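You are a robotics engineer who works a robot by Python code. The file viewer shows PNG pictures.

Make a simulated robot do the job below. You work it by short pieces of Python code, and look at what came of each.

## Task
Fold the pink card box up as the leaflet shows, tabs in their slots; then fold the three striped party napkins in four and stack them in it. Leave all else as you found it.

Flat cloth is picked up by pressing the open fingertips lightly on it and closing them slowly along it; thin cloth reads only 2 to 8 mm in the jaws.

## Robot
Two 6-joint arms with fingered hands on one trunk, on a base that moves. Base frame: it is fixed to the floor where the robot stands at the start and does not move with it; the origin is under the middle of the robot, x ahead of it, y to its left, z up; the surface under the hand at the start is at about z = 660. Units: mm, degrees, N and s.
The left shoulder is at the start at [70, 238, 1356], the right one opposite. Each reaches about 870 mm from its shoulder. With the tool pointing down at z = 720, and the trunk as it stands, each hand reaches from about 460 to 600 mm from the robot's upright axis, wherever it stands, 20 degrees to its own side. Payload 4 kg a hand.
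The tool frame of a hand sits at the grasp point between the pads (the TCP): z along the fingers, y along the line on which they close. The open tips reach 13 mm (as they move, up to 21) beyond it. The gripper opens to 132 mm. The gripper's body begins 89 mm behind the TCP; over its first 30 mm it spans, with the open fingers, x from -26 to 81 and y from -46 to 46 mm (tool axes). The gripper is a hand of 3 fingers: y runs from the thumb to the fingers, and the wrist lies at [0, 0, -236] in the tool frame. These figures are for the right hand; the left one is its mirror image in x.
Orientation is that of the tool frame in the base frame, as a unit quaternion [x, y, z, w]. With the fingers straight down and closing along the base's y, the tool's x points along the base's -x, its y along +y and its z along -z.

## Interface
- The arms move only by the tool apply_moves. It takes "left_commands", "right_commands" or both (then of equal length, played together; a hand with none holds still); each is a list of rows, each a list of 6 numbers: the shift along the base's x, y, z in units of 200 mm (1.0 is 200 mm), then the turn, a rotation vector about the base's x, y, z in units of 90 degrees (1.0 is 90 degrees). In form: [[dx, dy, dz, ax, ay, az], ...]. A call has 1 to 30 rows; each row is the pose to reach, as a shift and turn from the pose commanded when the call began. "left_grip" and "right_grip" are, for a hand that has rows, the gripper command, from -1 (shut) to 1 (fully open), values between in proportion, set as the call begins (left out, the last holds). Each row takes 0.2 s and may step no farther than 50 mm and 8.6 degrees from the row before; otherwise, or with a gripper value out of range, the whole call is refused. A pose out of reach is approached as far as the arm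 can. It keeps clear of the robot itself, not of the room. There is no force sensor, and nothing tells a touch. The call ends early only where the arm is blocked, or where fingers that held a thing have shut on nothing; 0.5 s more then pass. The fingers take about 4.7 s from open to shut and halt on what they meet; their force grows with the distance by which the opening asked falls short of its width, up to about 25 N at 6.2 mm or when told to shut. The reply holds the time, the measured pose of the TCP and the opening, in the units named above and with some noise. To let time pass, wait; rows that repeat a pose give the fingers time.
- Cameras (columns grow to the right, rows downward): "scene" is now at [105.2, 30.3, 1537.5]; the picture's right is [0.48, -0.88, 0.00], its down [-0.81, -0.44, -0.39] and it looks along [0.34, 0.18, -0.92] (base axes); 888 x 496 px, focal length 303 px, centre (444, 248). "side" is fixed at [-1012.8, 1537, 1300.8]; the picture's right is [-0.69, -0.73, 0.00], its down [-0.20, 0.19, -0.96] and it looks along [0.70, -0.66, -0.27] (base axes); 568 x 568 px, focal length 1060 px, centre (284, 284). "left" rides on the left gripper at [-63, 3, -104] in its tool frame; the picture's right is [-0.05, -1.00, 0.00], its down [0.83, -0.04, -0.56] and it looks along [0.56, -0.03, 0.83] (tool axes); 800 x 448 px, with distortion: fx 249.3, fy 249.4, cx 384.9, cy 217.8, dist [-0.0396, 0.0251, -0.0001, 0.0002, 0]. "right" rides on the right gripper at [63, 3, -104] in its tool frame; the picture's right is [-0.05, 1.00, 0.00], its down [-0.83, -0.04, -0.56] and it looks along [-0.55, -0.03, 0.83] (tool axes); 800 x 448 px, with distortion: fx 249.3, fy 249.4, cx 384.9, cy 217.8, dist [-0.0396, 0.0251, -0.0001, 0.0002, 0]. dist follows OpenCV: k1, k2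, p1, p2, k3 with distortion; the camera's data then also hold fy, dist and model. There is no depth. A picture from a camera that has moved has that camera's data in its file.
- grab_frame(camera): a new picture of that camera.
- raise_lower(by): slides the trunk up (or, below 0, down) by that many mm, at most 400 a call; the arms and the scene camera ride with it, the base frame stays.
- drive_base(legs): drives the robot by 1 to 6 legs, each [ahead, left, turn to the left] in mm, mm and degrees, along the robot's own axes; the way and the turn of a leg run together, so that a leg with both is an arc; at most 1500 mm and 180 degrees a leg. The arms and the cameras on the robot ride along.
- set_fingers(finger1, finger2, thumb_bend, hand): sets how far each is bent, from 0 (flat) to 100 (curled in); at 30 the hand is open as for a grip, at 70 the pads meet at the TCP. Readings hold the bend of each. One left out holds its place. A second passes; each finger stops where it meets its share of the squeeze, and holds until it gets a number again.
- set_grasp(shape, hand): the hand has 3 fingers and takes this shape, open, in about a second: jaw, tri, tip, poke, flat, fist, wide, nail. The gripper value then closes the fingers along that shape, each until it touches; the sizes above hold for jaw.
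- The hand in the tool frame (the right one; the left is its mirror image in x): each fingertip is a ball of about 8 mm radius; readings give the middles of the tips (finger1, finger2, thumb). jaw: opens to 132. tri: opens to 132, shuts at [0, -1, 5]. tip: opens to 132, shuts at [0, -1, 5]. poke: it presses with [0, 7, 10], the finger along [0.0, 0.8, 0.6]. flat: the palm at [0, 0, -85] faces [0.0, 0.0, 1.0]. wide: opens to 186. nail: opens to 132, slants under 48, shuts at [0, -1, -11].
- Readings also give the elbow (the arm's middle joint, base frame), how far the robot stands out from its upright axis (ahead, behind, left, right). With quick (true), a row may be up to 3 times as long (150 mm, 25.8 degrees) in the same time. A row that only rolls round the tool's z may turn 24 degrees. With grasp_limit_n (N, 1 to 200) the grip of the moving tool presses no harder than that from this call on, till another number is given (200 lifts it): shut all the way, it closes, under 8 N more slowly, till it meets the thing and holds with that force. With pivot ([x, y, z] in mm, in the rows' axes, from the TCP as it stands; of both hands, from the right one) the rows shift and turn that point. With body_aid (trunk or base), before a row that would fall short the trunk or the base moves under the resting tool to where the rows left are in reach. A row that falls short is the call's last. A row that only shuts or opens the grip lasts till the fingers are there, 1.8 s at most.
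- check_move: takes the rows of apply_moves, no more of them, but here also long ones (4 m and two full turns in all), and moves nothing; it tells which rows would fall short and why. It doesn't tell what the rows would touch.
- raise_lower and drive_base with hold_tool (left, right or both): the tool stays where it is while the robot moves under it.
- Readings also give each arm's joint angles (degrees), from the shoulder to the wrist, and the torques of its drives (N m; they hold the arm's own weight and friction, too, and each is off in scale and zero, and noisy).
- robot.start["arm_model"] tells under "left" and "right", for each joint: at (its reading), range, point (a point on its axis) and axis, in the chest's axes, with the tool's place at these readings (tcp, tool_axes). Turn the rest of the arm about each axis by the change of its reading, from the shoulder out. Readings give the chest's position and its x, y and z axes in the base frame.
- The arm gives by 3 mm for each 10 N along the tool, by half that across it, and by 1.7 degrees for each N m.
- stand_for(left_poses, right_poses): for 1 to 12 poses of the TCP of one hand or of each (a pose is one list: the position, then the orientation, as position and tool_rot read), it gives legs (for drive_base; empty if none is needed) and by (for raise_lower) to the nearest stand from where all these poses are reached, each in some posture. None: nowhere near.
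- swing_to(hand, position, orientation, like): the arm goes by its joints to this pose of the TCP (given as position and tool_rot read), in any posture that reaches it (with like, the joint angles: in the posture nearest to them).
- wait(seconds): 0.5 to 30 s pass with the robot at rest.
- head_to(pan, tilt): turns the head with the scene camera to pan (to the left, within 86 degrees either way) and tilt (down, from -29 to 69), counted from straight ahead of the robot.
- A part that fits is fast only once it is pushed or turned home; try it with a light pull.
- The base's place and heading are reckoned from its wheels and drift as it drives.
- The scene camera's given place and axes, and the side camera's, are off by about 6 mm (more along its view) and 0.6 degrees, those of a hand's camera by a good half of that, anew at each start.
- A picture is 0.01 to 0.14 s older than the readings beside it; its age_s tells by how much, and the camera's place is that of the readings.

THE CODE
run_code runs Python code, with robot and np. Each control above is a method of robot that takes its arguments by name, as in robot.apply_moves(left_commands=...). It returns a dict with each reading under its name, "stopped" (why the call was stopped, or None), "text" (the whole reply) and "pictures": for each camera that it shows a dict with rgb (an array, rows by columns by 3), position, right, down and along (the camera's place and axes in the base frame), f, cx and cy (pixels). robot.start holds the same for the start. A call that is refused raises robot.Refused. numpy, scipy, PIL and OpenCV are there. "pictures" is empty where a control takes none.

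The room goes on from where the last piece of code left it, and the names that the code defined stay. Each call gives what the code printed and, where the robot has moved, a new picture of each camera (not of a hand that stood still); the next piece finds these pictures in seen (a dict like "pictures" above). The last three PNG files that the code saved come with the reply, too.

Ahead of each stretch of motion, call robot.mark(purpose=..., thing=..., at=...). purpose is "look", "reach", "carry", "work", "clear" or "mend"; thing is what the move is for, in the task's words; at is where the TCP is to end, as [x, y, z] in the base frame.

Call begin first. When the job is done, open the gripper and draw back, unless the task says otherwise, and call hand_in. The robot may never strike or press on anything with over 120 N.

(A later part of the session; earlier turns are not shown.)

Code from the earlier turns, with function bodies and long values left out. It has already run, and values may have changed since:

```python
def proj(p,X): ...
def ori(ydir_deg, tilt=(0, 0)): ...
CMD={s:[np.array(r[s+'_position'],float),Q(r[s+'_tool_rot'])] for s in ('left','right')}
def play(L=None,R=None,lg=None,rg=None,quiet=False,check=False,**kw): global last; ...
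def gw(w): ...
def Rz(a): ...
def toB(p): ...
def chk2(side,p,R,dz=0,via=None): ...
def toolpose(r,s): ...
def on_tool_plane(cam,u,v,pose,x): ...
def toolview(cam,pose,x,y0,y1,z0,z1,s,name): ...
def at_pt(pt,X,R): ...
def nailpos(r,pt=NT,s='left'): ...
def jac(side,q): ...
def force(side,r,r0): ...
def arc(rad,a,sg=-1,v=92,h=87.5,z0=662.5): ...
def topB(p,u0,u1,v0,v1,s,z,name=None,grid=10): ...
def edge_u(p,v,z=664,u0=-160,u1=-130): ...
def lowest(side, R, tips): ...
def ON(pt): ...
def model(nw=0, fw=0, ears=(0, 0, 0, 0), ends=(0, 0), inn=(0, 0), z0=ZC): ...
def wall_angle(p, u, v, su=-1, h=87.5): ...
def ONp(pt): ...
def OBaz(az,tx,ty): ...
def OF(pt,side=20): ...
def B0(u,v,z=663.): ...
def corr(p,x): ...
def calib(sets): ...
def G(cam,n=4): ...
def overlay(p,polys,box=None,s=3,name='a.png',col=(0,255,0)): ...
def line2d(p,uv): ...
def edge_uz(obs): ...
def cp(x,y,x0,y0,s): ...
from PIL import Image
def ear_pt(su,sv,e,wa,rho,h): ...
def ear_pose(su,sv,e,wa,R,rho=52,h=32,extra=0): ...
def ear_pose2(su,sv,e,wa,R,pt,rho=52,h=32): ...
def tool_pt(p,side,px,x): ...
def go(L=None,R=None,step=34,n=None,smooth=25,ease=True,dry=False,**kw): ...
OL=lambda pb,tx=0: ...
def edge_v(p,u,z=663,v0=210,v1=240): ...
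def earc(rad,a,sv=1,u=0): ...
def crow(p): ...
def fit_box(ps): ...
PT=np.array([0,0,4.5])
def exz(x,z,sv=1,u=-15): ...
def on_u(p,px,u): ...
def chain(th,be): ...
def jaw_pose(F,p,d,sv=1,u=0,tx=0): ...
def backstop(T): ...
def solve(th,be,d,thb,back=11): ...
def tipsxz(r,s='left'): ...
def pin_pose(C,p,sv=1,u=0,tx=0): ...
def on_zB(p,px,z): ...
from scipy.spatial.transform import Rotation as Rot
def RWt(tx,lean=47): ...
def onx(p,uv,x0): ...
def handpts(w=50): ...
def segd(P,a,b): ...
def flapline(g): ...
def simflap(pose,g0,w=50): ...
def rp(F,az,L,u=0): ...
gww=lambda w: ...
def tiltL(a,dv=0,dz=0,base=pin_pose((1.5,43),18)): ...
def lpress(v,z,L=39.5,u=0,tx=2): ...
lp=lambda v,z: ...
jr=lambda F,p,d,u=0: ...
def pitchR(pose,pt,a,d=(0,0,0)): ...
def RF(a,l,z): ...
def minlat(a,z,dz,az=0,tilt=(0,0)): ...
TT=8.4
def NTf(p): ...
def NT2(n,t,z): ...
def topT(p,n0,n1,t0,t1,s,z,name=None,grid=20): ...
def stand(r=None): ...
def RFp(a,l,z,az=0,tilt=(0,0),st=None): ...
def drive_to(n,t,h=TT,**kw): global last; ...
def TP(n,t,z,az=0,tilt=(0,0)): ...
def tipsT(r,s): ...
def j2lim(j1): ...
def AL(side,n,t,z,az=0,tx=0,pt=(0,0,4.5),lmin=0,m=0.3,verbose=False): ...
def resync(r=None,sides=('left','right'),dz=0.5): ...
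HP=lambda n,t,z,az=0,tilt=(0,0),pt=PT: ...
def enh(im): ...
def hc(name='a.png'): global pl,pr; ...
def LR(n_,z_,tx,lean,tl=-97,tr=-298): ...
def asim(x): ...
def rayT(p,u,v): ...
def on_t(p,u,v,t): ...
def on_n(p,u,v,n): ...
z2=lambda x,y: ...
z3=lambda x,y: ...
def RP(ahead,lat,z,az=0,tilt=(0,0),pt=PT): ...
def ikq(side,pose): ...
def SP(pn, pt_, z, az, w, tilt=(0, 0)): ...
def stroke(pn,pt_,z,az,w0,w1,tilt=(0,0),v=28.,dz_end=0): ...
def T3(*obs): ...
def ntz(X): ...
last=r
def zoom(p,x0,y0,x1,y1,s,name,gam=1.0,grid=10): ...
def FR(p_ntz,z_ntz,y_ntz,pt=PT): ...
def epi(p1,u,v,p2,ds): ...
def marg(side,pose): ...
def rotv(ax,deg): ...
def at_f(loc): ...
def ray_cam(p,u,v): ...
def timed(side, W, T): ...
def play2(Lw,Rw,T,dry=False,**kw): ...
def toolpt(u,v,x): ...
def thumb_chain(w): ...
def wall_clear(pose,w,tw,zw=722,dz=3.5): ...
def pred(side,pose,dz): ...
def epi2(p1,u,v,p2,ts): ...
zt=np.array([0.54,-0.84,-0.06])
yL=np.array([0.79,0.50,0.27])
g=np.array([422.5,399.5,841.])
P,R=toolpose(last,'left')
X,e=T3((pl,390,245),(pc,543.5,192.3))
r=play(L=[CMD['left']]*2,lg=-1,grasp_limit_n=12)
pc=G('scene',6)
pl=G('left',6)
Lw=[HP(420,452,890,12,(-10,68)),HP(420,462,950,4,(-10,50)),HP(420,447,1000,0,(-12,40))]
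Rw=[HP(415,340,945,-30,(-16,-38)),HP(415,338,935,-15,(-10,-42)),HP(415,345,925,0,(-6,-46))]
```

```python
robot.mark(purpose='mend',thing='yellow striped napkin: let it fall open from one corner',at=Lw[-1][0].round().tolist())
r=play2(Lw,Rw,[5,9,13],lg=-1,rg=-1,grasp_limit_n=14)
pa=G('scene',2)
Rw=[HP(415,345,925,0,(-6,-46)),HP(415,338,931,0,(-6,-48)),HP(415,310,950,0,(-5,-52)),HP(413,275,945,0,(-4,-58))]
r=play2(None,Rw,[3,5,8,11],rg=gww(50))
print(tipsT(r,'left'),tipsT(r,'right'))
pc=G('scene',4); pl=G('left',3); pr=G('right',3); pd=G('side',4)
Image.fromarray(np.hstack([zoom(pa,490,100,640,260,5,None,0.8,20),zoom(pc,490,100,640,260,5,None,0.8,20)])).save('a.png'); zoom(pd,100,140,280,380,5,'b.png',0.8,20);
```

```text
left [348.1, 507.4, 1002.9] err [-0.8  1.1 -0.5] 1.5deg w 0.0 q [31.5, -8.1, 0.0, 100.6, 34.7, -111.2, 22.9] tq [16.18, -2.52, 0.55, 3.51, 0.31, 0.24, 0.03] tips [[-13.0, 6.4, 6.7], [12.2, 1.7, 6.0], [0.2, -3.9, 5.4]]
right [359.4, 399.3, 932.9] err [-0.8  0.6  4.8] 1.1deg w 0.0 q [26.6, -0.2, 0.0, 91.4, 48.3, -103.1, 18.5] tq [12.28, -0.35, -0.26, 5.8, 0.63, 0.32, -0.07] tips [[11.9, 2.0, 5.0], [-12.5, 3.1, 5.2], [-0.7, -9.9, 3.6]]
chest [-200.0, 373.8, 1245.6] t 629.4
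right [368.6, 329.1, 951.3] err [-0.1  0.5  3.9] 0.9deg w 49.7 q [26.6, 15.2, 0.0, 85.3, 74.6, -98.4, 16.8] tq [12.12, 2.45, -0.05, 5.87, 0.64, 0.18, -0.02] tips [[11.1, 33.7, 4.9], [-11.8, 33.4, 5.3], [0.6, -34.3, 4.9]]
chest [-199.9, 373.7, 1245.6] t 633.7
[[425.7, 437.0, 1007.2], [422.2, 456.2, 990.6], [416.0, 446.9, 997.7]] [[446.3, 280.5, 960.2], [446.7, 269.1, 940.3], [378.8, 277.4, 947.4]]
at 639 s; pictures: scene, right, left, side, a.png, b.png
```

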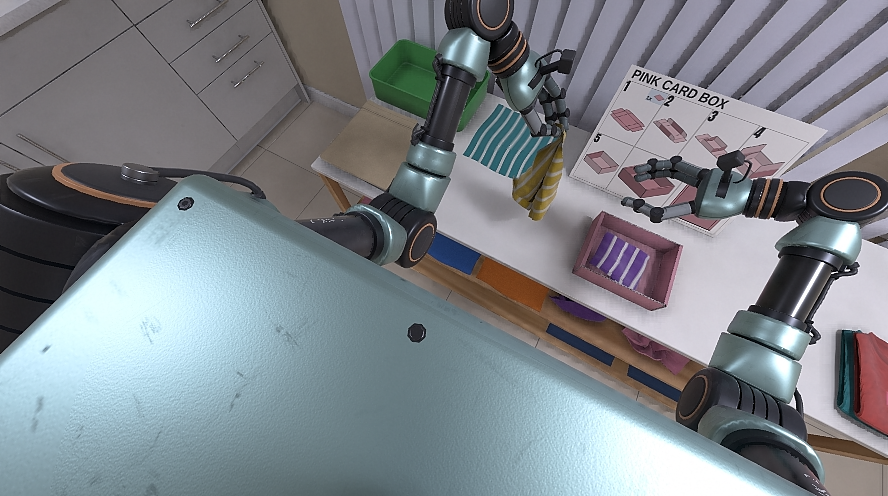

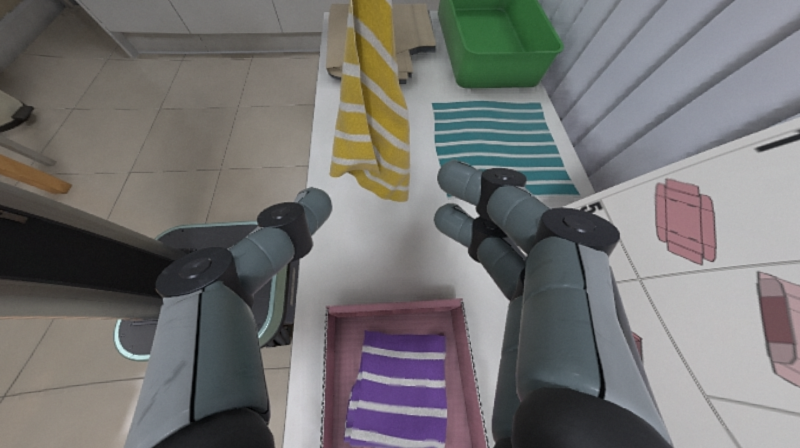

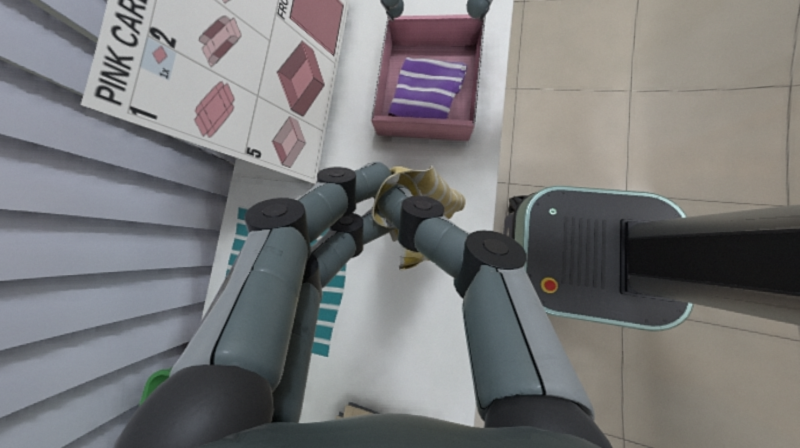

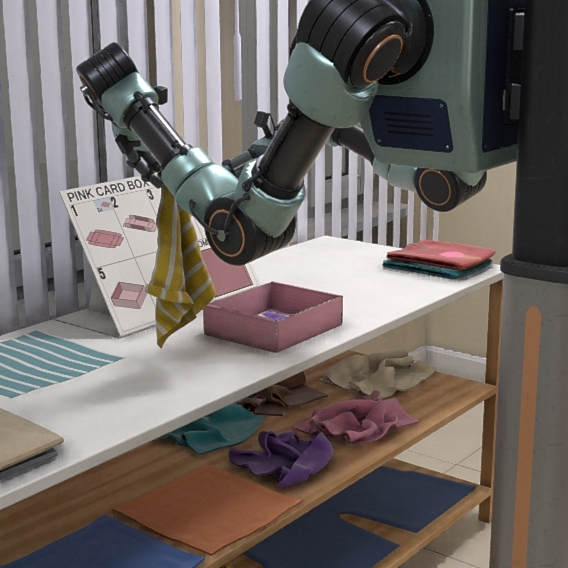

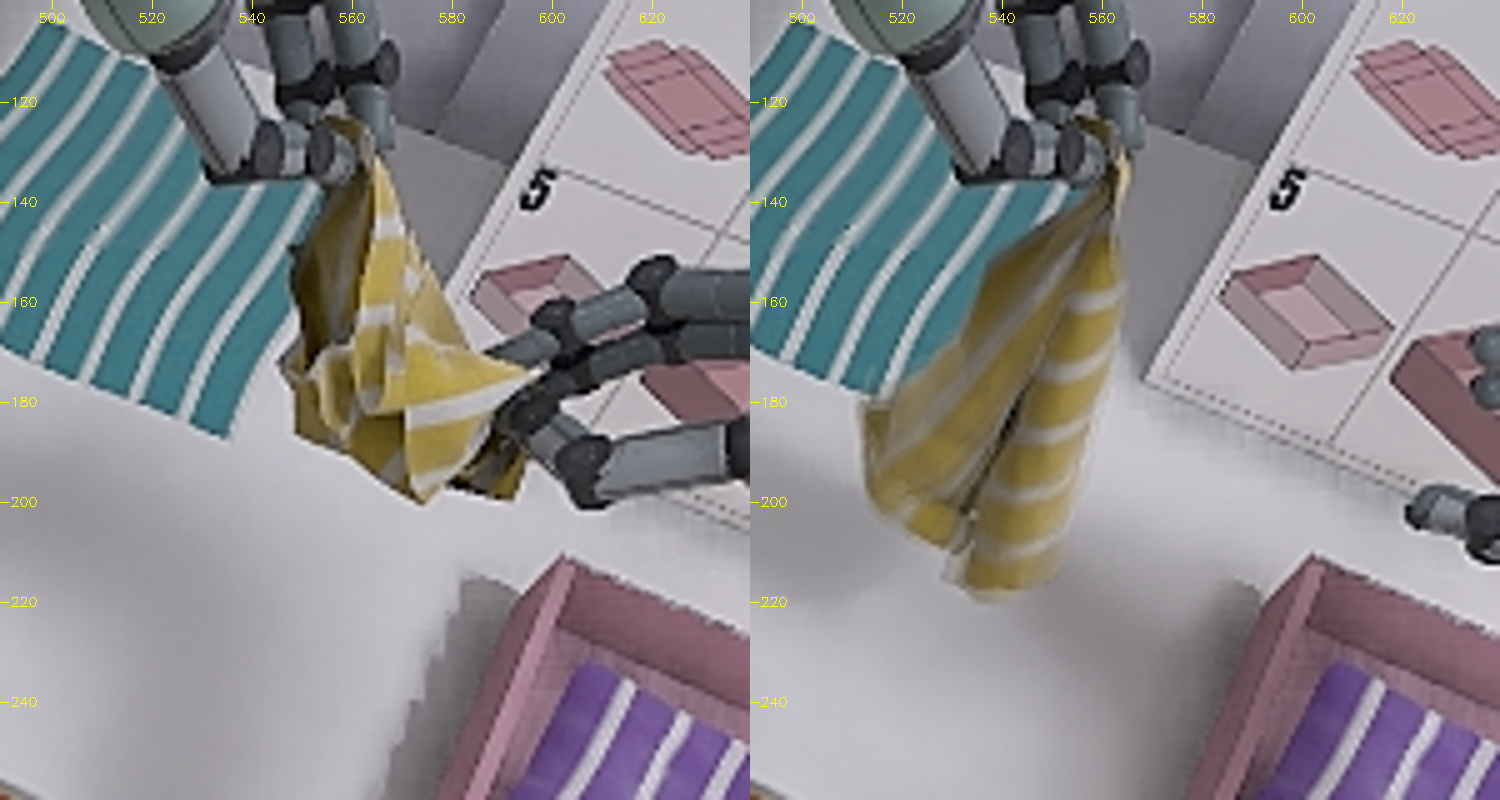

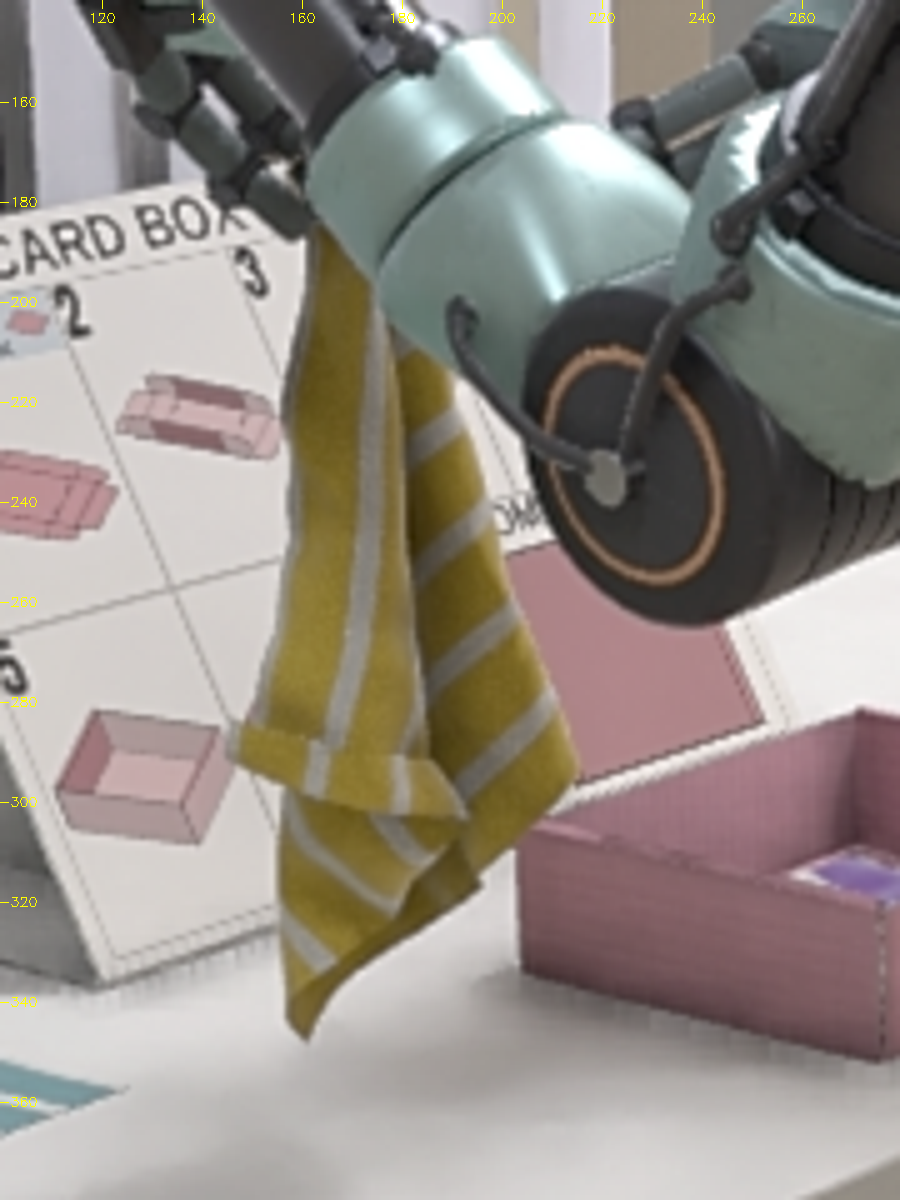

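```python
pc=G('scene',10); pl=G('left',8); pr=G('right',8); pd=G('side',12)
zoom(pc,500,120,580,230,12,'a.png',0.7,10); zoom(pd,135,240,225,355,12,'b.png',0.7,10); zoom(pr,310,0,440,210,7,'c.png',0.7,10);
```

```text
at 639 s; pictures: a.png, b.png, c.png
```

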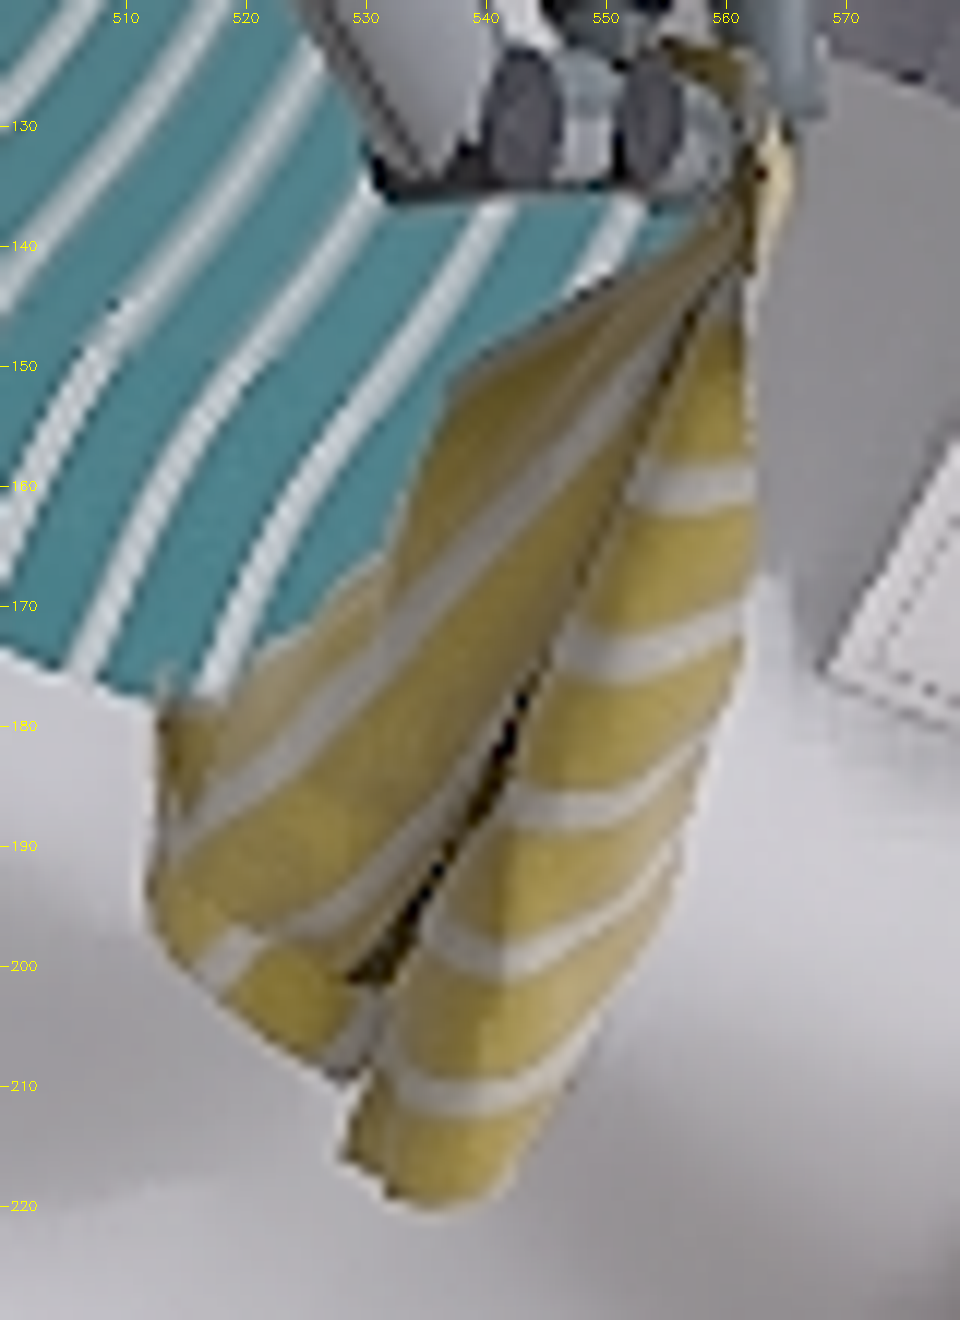

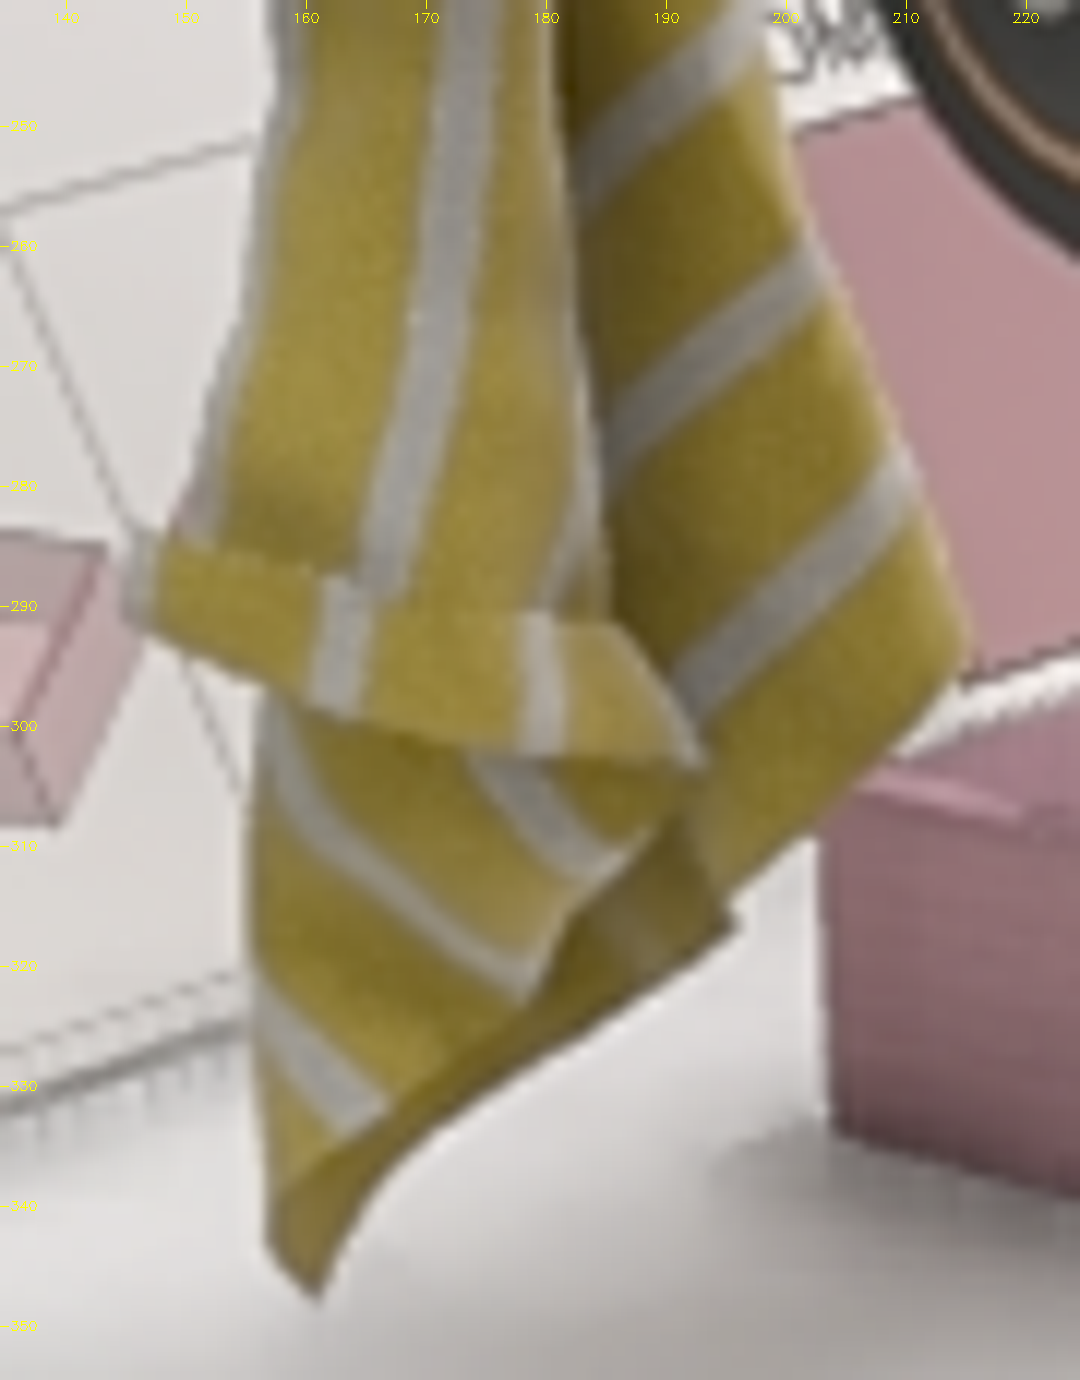

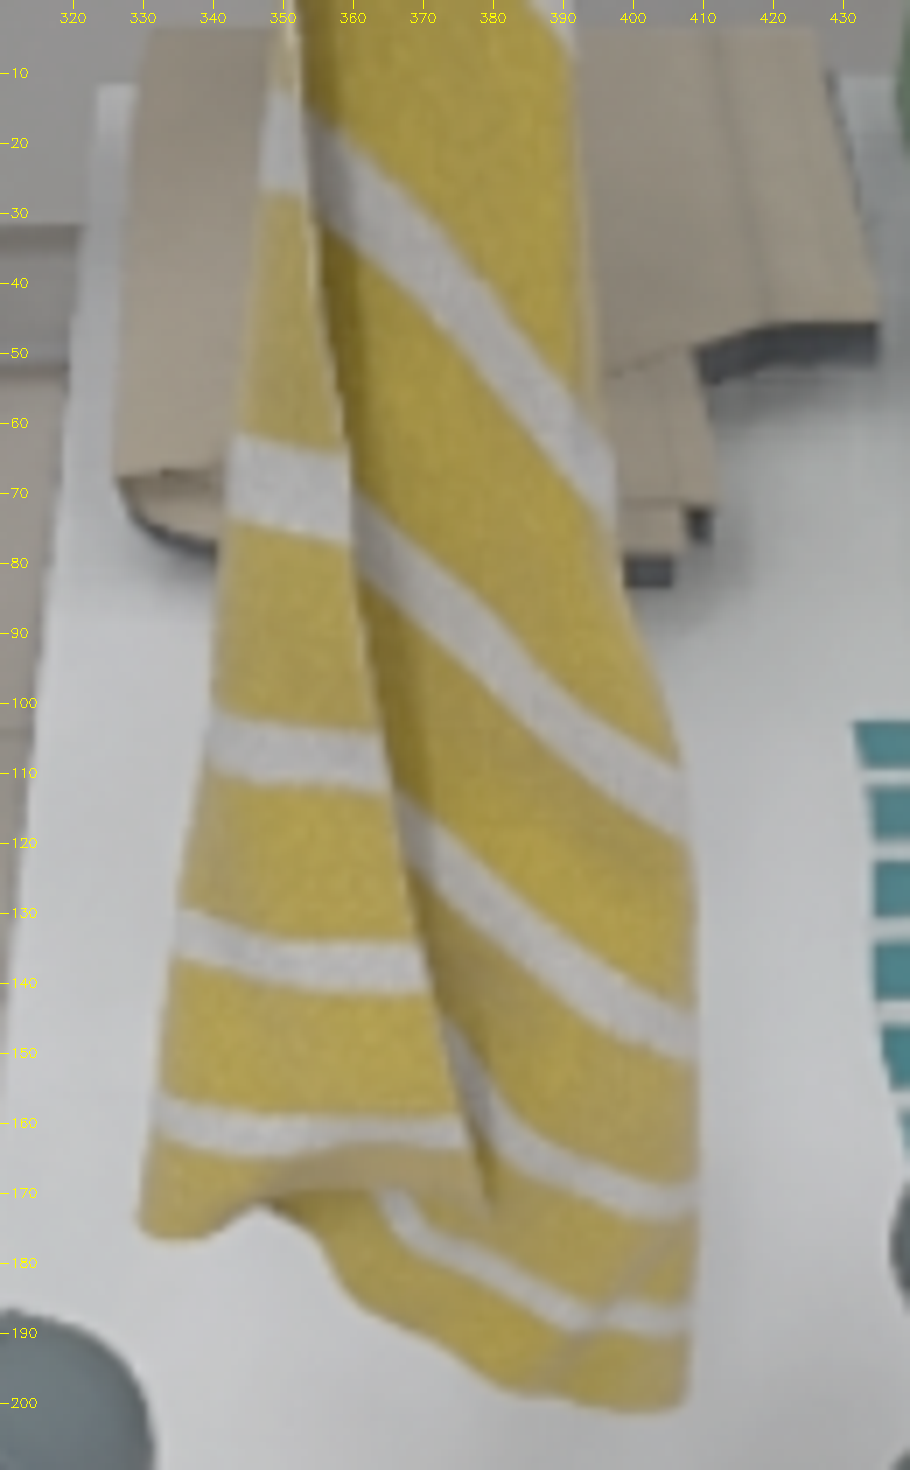

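```python
def epi3(p1,u,v,others,ts):
    o,d=rayT(p1,u,v)
    for t in ts:
        X=o+d*(t-o[1])/d[1]; print('   ',X.round().tolist(),[np.round(proj(p2,NT2(*X)),1).tolist() for p2 in others])
for uv in [(380,172),(375,161),(370,137),(365,108),(331,175),(332,158),(380,163),(407,200)]:
    print(uv); epi3(pr,*uv,[pc,pd,pl],[390,405,420,435,450,465])
X,e=T3((pc,513,177.5),(pd,146,283.5)); print('D',ntz(X),np.round(e,1).tolist(),proj(pl,X))
zoom(pl,360,140,490,290,8,'a.png',0.7,10);
```

```text
(380, 172)
    [416.0, 390.0, 816.0] [[552.7, 199.7], [192.3, 279.4], [416.5, 185.7]]
    [417.0, 405.0, 795.0] [[544.1, 201.5], [186.5, 293.0], [415.1, 200.8]]
    [418.0, 420.0, 774.0] [[536.1, 203.2], [180.5, 306.7], [413.9, 214.2]]
    [418.0, 435.0, 754.0] [[528.4, 204.8], [174.6, 320.5], [412.8, 226.3]]
    [419.0, 450.0, 733.0] [[521.2, 206.3], [168.6, 334.4], [411.8, 237.1]]
    [420.0, 465.0, 712.0] [[514.4, 207.8], [162.6, 348.3], [410.9, 247.0]]
(375, 161)
    [411.0, 390.0, 837.0] [[554.9, 196.6], [194.3, 268.1], [420.5, 181.5]]
    [411.0, 405.0, 818.0] [[546.1, 198.3], [188.6, 280.8], [419.2, 197.6]]
    [411.0, 420.0, 799.0] [[537.9, 199.9], [182.8, 293.6], [418.0, 212.0]]
    [412.0, 435.0, 780.0] [[530.1, 201.4], [177.0, 306.4], [416.9, 225.0]]
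    [412.0, 450.0, 761.0] [[522.7, 202.9], [171.2, 319.4], [415.9, 236.7]]
    [412.0, 465.0, 742.0] [[515.7, 204.2], [165.3, 332.4], [415.0, 247.3]]
(370, 137)
    [407.0, 390.0, 874.0] [[560.0, 188.7], [195.4, 247.4], [423.8, 171.9]]
    [407.0, 405.0, 858.0] [[551.0, 190.0], [189.8, 258.3], [422.4, 190.1]]
    [407.0, 420.0, 842.0] [[542.5, 191.3], [184.0, 269.3], [421.1, 206.5]]
    [407.0, 435.0, 826.0] [[534.4, 192.5], [178.3, 280.4], [419.9, 221.4]]
    [406.0, 450.0, 810.0] [[526.8, 193.7], [172.5, 291.5], [418.8, 234.9]]
    [406.0, 465.0, 794.0] [[519.4, 194.8], [166.6, 302.8], [417.8, 247.3]]
(365, 108)
    [404.0, 390.0, 908.0] [[565.3, 180.3], [196.1, 227.9], [426.9, 160.0]]
    [404.0, 405.0, 895.0] [[556.2, 181.2], [190.5, 237.1], [425.3, 180.7]]
    [404.0, 420.0, 882.0] [[547.5, 182.0], [184.7, 246.4], [423.9, 199.6]]
    [403.0, 435.0, 869.0] [[539.2, 182.8], [179.0, 255.8], [422.6, 216.8]]
    [403.0, 450.0, 856.0] [[531.2, 183.6], [173.2, 265.2], [421.4, 232.6]]
    [402.0, 465.0, 843.0] [[523.6, 184.4], [167.3, 274.8], [420.3, 247.1]]
(331, 175)
    [359.0, 390.0, 814.0] [[543.2, 219.1], [217.8, 285.9], [464.0, 190.6]]
    [354.0, 405.0, 793.0] [[533.9, 222.0], [214.1, 300.4], [463.8, 206.1]]
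    [350.0, 420.0, 772.0] [[525.1, 224.7], [210.4, 315.0], [463.6, 220.0]]
    [346.0, 435.0, 751.0] [[516.8, 227.3], [206.6, 329.8], [463.4, 232.5]]
    [341.0, 450.0, 730.0] [[508.9, 229.8], [202.9, 344.7], [463.2, 243.8]]
    [337.0, 465.0, 709.0] [[501.5, 232.1], [199.0, 359.8], [463.0, 254.0]]
(332, 158)
    [365.0, 390.0, 845.0] [[548.6, 210.1], [214.4, 267.7], [462.1, 183.3]]
    [362.0, 405.0, 827.0] [[539.2, 212.7], [210.4, 280.6], [461.8, 200.4]]
    [358.0, 420.0, 808.0] [[530.2, 215.1], [206.4, 293.6], [461.5, 215.7]]
    [354.0, 435.0, 790.0] [[521.8, 217.3], [202.3, 306.7], [461.2, 229.5]]
    [350.0, 450.0, 771.0] [[513.7, 219.5], [198.1, 319.9], [461.0, 242.0]]
    [347.0, 465.0, 753.0] [[506.1, 221.6], [194.0, 333.3], [460.8, 253.4]]
(380, 163)
    [417.0, 390.0, 833.0] [[555.2, 195.7], [192.0, 269.8], [415.9, 182.0]]
    [417.0, 405.0, 814.0] [[546.5, 197.4], [186.1, 282.6], [414.5, 197.8]]
    [418.0, 420.0, 794.0] [[538.3, 198.9], [180.1, 295.5], [413.2, 212.0]]
    [418.0, 435.0, 775.0] [[530.6, 200.4], [174.1, 308.5], [412.0, 224.7]]
    [419.0, 450.0, 755.0] [[523.3, 201.7], [168.1, 321.5], [410.9, 236.2]]
    [420.0, 465.0, 736.0] [[516.4, 203.1], [162.0, 334.7], [410.0, 246.7]]
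(407, 200)
    [455.0, 390.0, 745.0] [[549.1, 203.1], [177.2, 314.8], [393.0, 195.1]]
    [459.0, 405.0, 719.0] [[541.3, 204.8], [170.2, 331.2], [391.5, 207.4]]
    [463.0, 420.0, 692.0] [[533.9, 206.5], [163.1, 347.6], [390.2, 218.2]]
    [467.0, 435.0, 665.0] [[527.1, 208.1], [156.0, 364.1], [388.9, 227.8]]
    [471.0, 450.0, 638.0] [[520.7, 209.5], [148.9, 380.5], [387.9, 236.4]]
    [475.0, 465.0, 611.0] [[514.7, 210.9], [141.8, 397.0], [386.9, 244.2]]
D [418.7 496.4 831.5] [[-0.0, -0.7], [0.9, 0.6]] [402.72580145 272.77904817]
at 639 s; pictures: a.png
```

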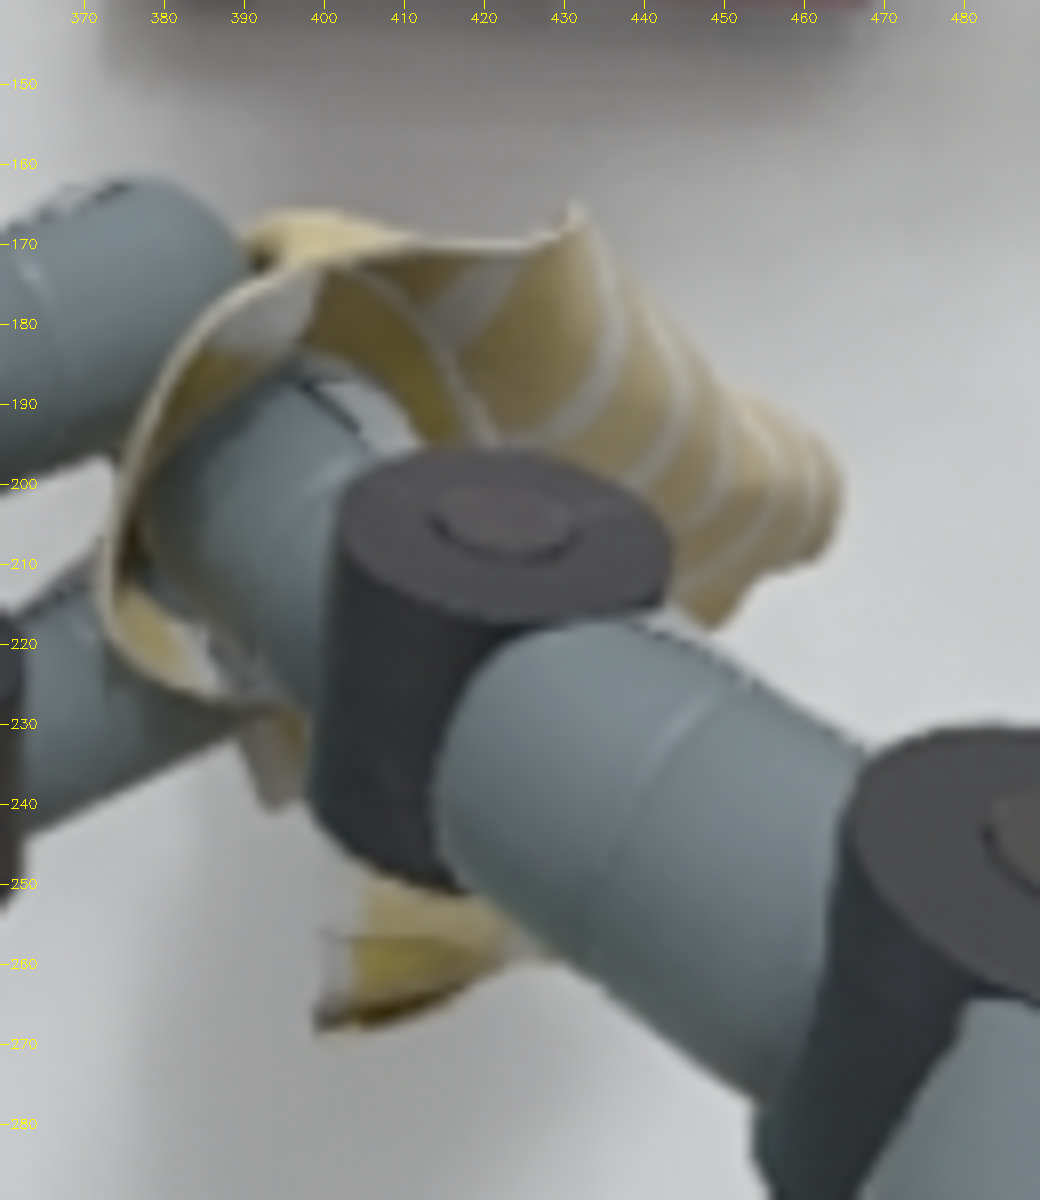

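```python
R0=ori(0,(-12,40))
for rho in (-45,-60,-75):
  out=[]
  for n_ in (390,430):
    for tx in (-10,0,10,20):
      for ty in (40,48,56):
        Rn=ori(0,(tx,ty))
        # best roll about own z to match the rigid turn
        Rt=Rz(rho)@R0
        best=min(((np.degrees(Rot.from_matrix(ori(a,(tx,ty))@Rt.T).magnitude()),a) for a in range(rho-30,rho+31,5)))
        m=marg('left',HP(n_,440,990,best[1],(tx,ty)))
        if m[0]<0.5 and m[1]>0.5 and m[2][5]>-113: out.append((round(best[0]),n_,best[1],tx,ty,m[1],m[2]))
  for o in sorted(out)[:3]: print(rho,o)
for g in ((380,400,790),(410,400,790)):
  for yaw in (0,15,30):
    for pit in (20,35):
      zt=Rz(yaw)@np.array([0,np.cos(np.radians(pit)),-np.sin(np.radians(pit))]); y=Rz(yaw)@np.array([1,0,0])
      print(g,yaw,pit,marg('right',FR(g,zt,y)))
```

```text
-45 (20, 430, -40, 10, 56, 15.7, [43.0, -1.0, 0.0, 69.0, 61.0, -110.0, -16.0])
-45 (21, 430, -35, 0, 48, 11.3, [39.0, -4.0, 0.0, 83.0, 49.0, -110.0, -11.0])
-45 (25, 390, -35, 0, 56, 11.3, [30.0, -0.0, 0.0, 92.0, 60.0, -108.0, -8.0])
-60 (29, 430, -50, 10, 56, 15.7, [43.0, -1.0, 0.0, 69.0, 61.0, -110.0, -26.0])
-60 (31, 430, -50, 0, 48, 11.3, [39.0, -4.0, 0.0, 83.0, 49.0, -110.0, -26.0])
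-60 (35, 390, -45, 0, 56, 11.3, [30.0, -0.0, 0.0, 92.0, 60.0, -108.0, -18.0])
-75 (39, 430, -60, 10, 56, 15.7, [43.0, -1.0, 0.0, 69.0, 61.0, -110.0, -36.0])
-75 (41, 430, -60, 0, 48, 11.3, [39.0, -4.0, 0.0, 83.0, 49.0, -110.0, -36.0])
-75 (45, 390, -55, 0, 56, 11.3, [30.0, -0.0, 0.0, 92.0, 60.0, -108.0, -28.0])
(380, 400, 790) 0 20 (0.0, 9.2, [22.0, -1.0, 0.0, 57.0, 70.0, -85.0, -10.0])
(380, 400, 790) 0 35 (0.0, 5.2, [20.0, -4.0, 0.0, 70.0, 51.0, -88.0, 2.0])
(380, 400, 790) 15 20 (0.0, 14.3, [41.0, -1.0, 0.0, 26.0, 65.0, -94.0, -26.0])
(380, 400, 790) 15 35 (0.0, 8.0, [32.0, -4.0, 0.0, 52.0, 50.0, -96.0, -11.0])
(380, 400, 790) 30 20 (31.5, 13.9, [51.0, -3.0, 0.0, 11.0, 57.0, -98.0, -36.0])
(380, 400, 790) 30 35 (0.5, 11.3, [55.0, -5.0, 0.0, 11.0, 45.0, -93.0, -33.0])
(410, 400, 790) 0 20 (0.0, 11.1, [30.0, -1.0, 0.0, 45.0, 70.0, -84.0, -14.0])
(410, 400, 790) 0 35 (0.0, 6.8, [27.0, -4.0, 0.0, 61.0, 51.0, -86.0, -1.0])
(410, 400, 790) 15 20 (14.6, 15.5, [50.0, -1.0, 0.0, 11.0, 65.0, -89.0, -32.0])
(410, 400, 790) 15 35 (0.0, 11.6, [41.0, -4.0, 0.0, 37.0, 50.0, -92.0, -16.0])
(410, 400, 790) 30 20 (51.4, 14.1, [53.0, -3.0, 0.0, 11.0, 57.0, -97.0, -35.0])
(410, 400, 790) 30 35 (20.9, 11.6, [56.0, -5.0, 0.0, 11.0, 45.0, -92.0, -32.0])
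at 639 s; pictures: none, as the robot has not moved
```

```python
Lw=[HP(412,445,998,-52,(0,51))]; Rw=[HP(405,300,870,0,(0,-62)),HP(400,318,815,0,(0,-66))]
print(marg('left',Lw[0]),[marg('right',w) for w in Rw])
robot.mark(purpose='mend',thing='yellow striped napkin: take the next corner with the right hand',at=Rw[-1][0].round().tolist())
r=go(Lw,Rw,n=11,smooth=20,rg=gww(34))
print(tipsT(r,'left'),tipsT(r,'right'))
pc=G('scene',8); pl=G('left',4); pr=G('right',6); pd=G('side',8)
zoom(pc,490,115,600,235,10,'a.png',0.7,10); zoom(pd,120,200,240,360,8,'b.png',0.7,10); zoom(pr,260,0,500,260,5,'c.png',0.7,20);
```

```text
(0.0, 12.1, [35.0, -2.0, 0.0, 88.0, 55.0, -111.0, -25.0]) [(0.0, 20.8, [25.0, 10.0, 0.0, 72.0, 72.0, -96.0, 5.0]), (0.0, 18.4, [25.0, 8.0, 0.0, 60.0, 73.0, -91.0, -6.0])]
left [342.1, 505.0, 1000.5] err [ 0.   1.1 -0.3] 1.6deg w 0.0 q [34.7, -1.3, 0.0, 88.6, 55.7, -109.8, -24.1] tq [17.33, -0.55, 0.44, 3.88, 0.5, 0.23, 0.03] tips [[-13.0, 6.4, 6.7], [12.2, 1.7, 6.0], [0.2, -3.9, 5.4]]
right [349.9, 370.0, 821.2] err [0.  1.  4.4] 1.0deg w 32.7 q [24.7, 8.1, 0.0, 60.5, 74.1, -91.4, -5.7] tq [11.52, 1.62, -0.04, 6.14, 0.78, -0.14, 0.0] tips [[12.3, 24.5, 5.3], [-12.0, 25.1, 4.5], [0.0, -26.0, 4.1]]
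chest [-199.7, 374.0, 1245.6] t 641.3
[[406.2, 436.2, 1006.7], [422.8, 448.8, 991.8], [409.9, 447.3, 994.7]] [[424.7, 324.7, 830.5], [425.3, 314.4, 808.4], [374.2, 318.6, 819.6]]
at 654 s; pictures: scene, right, left, side, a.png, b.png, c.png
```

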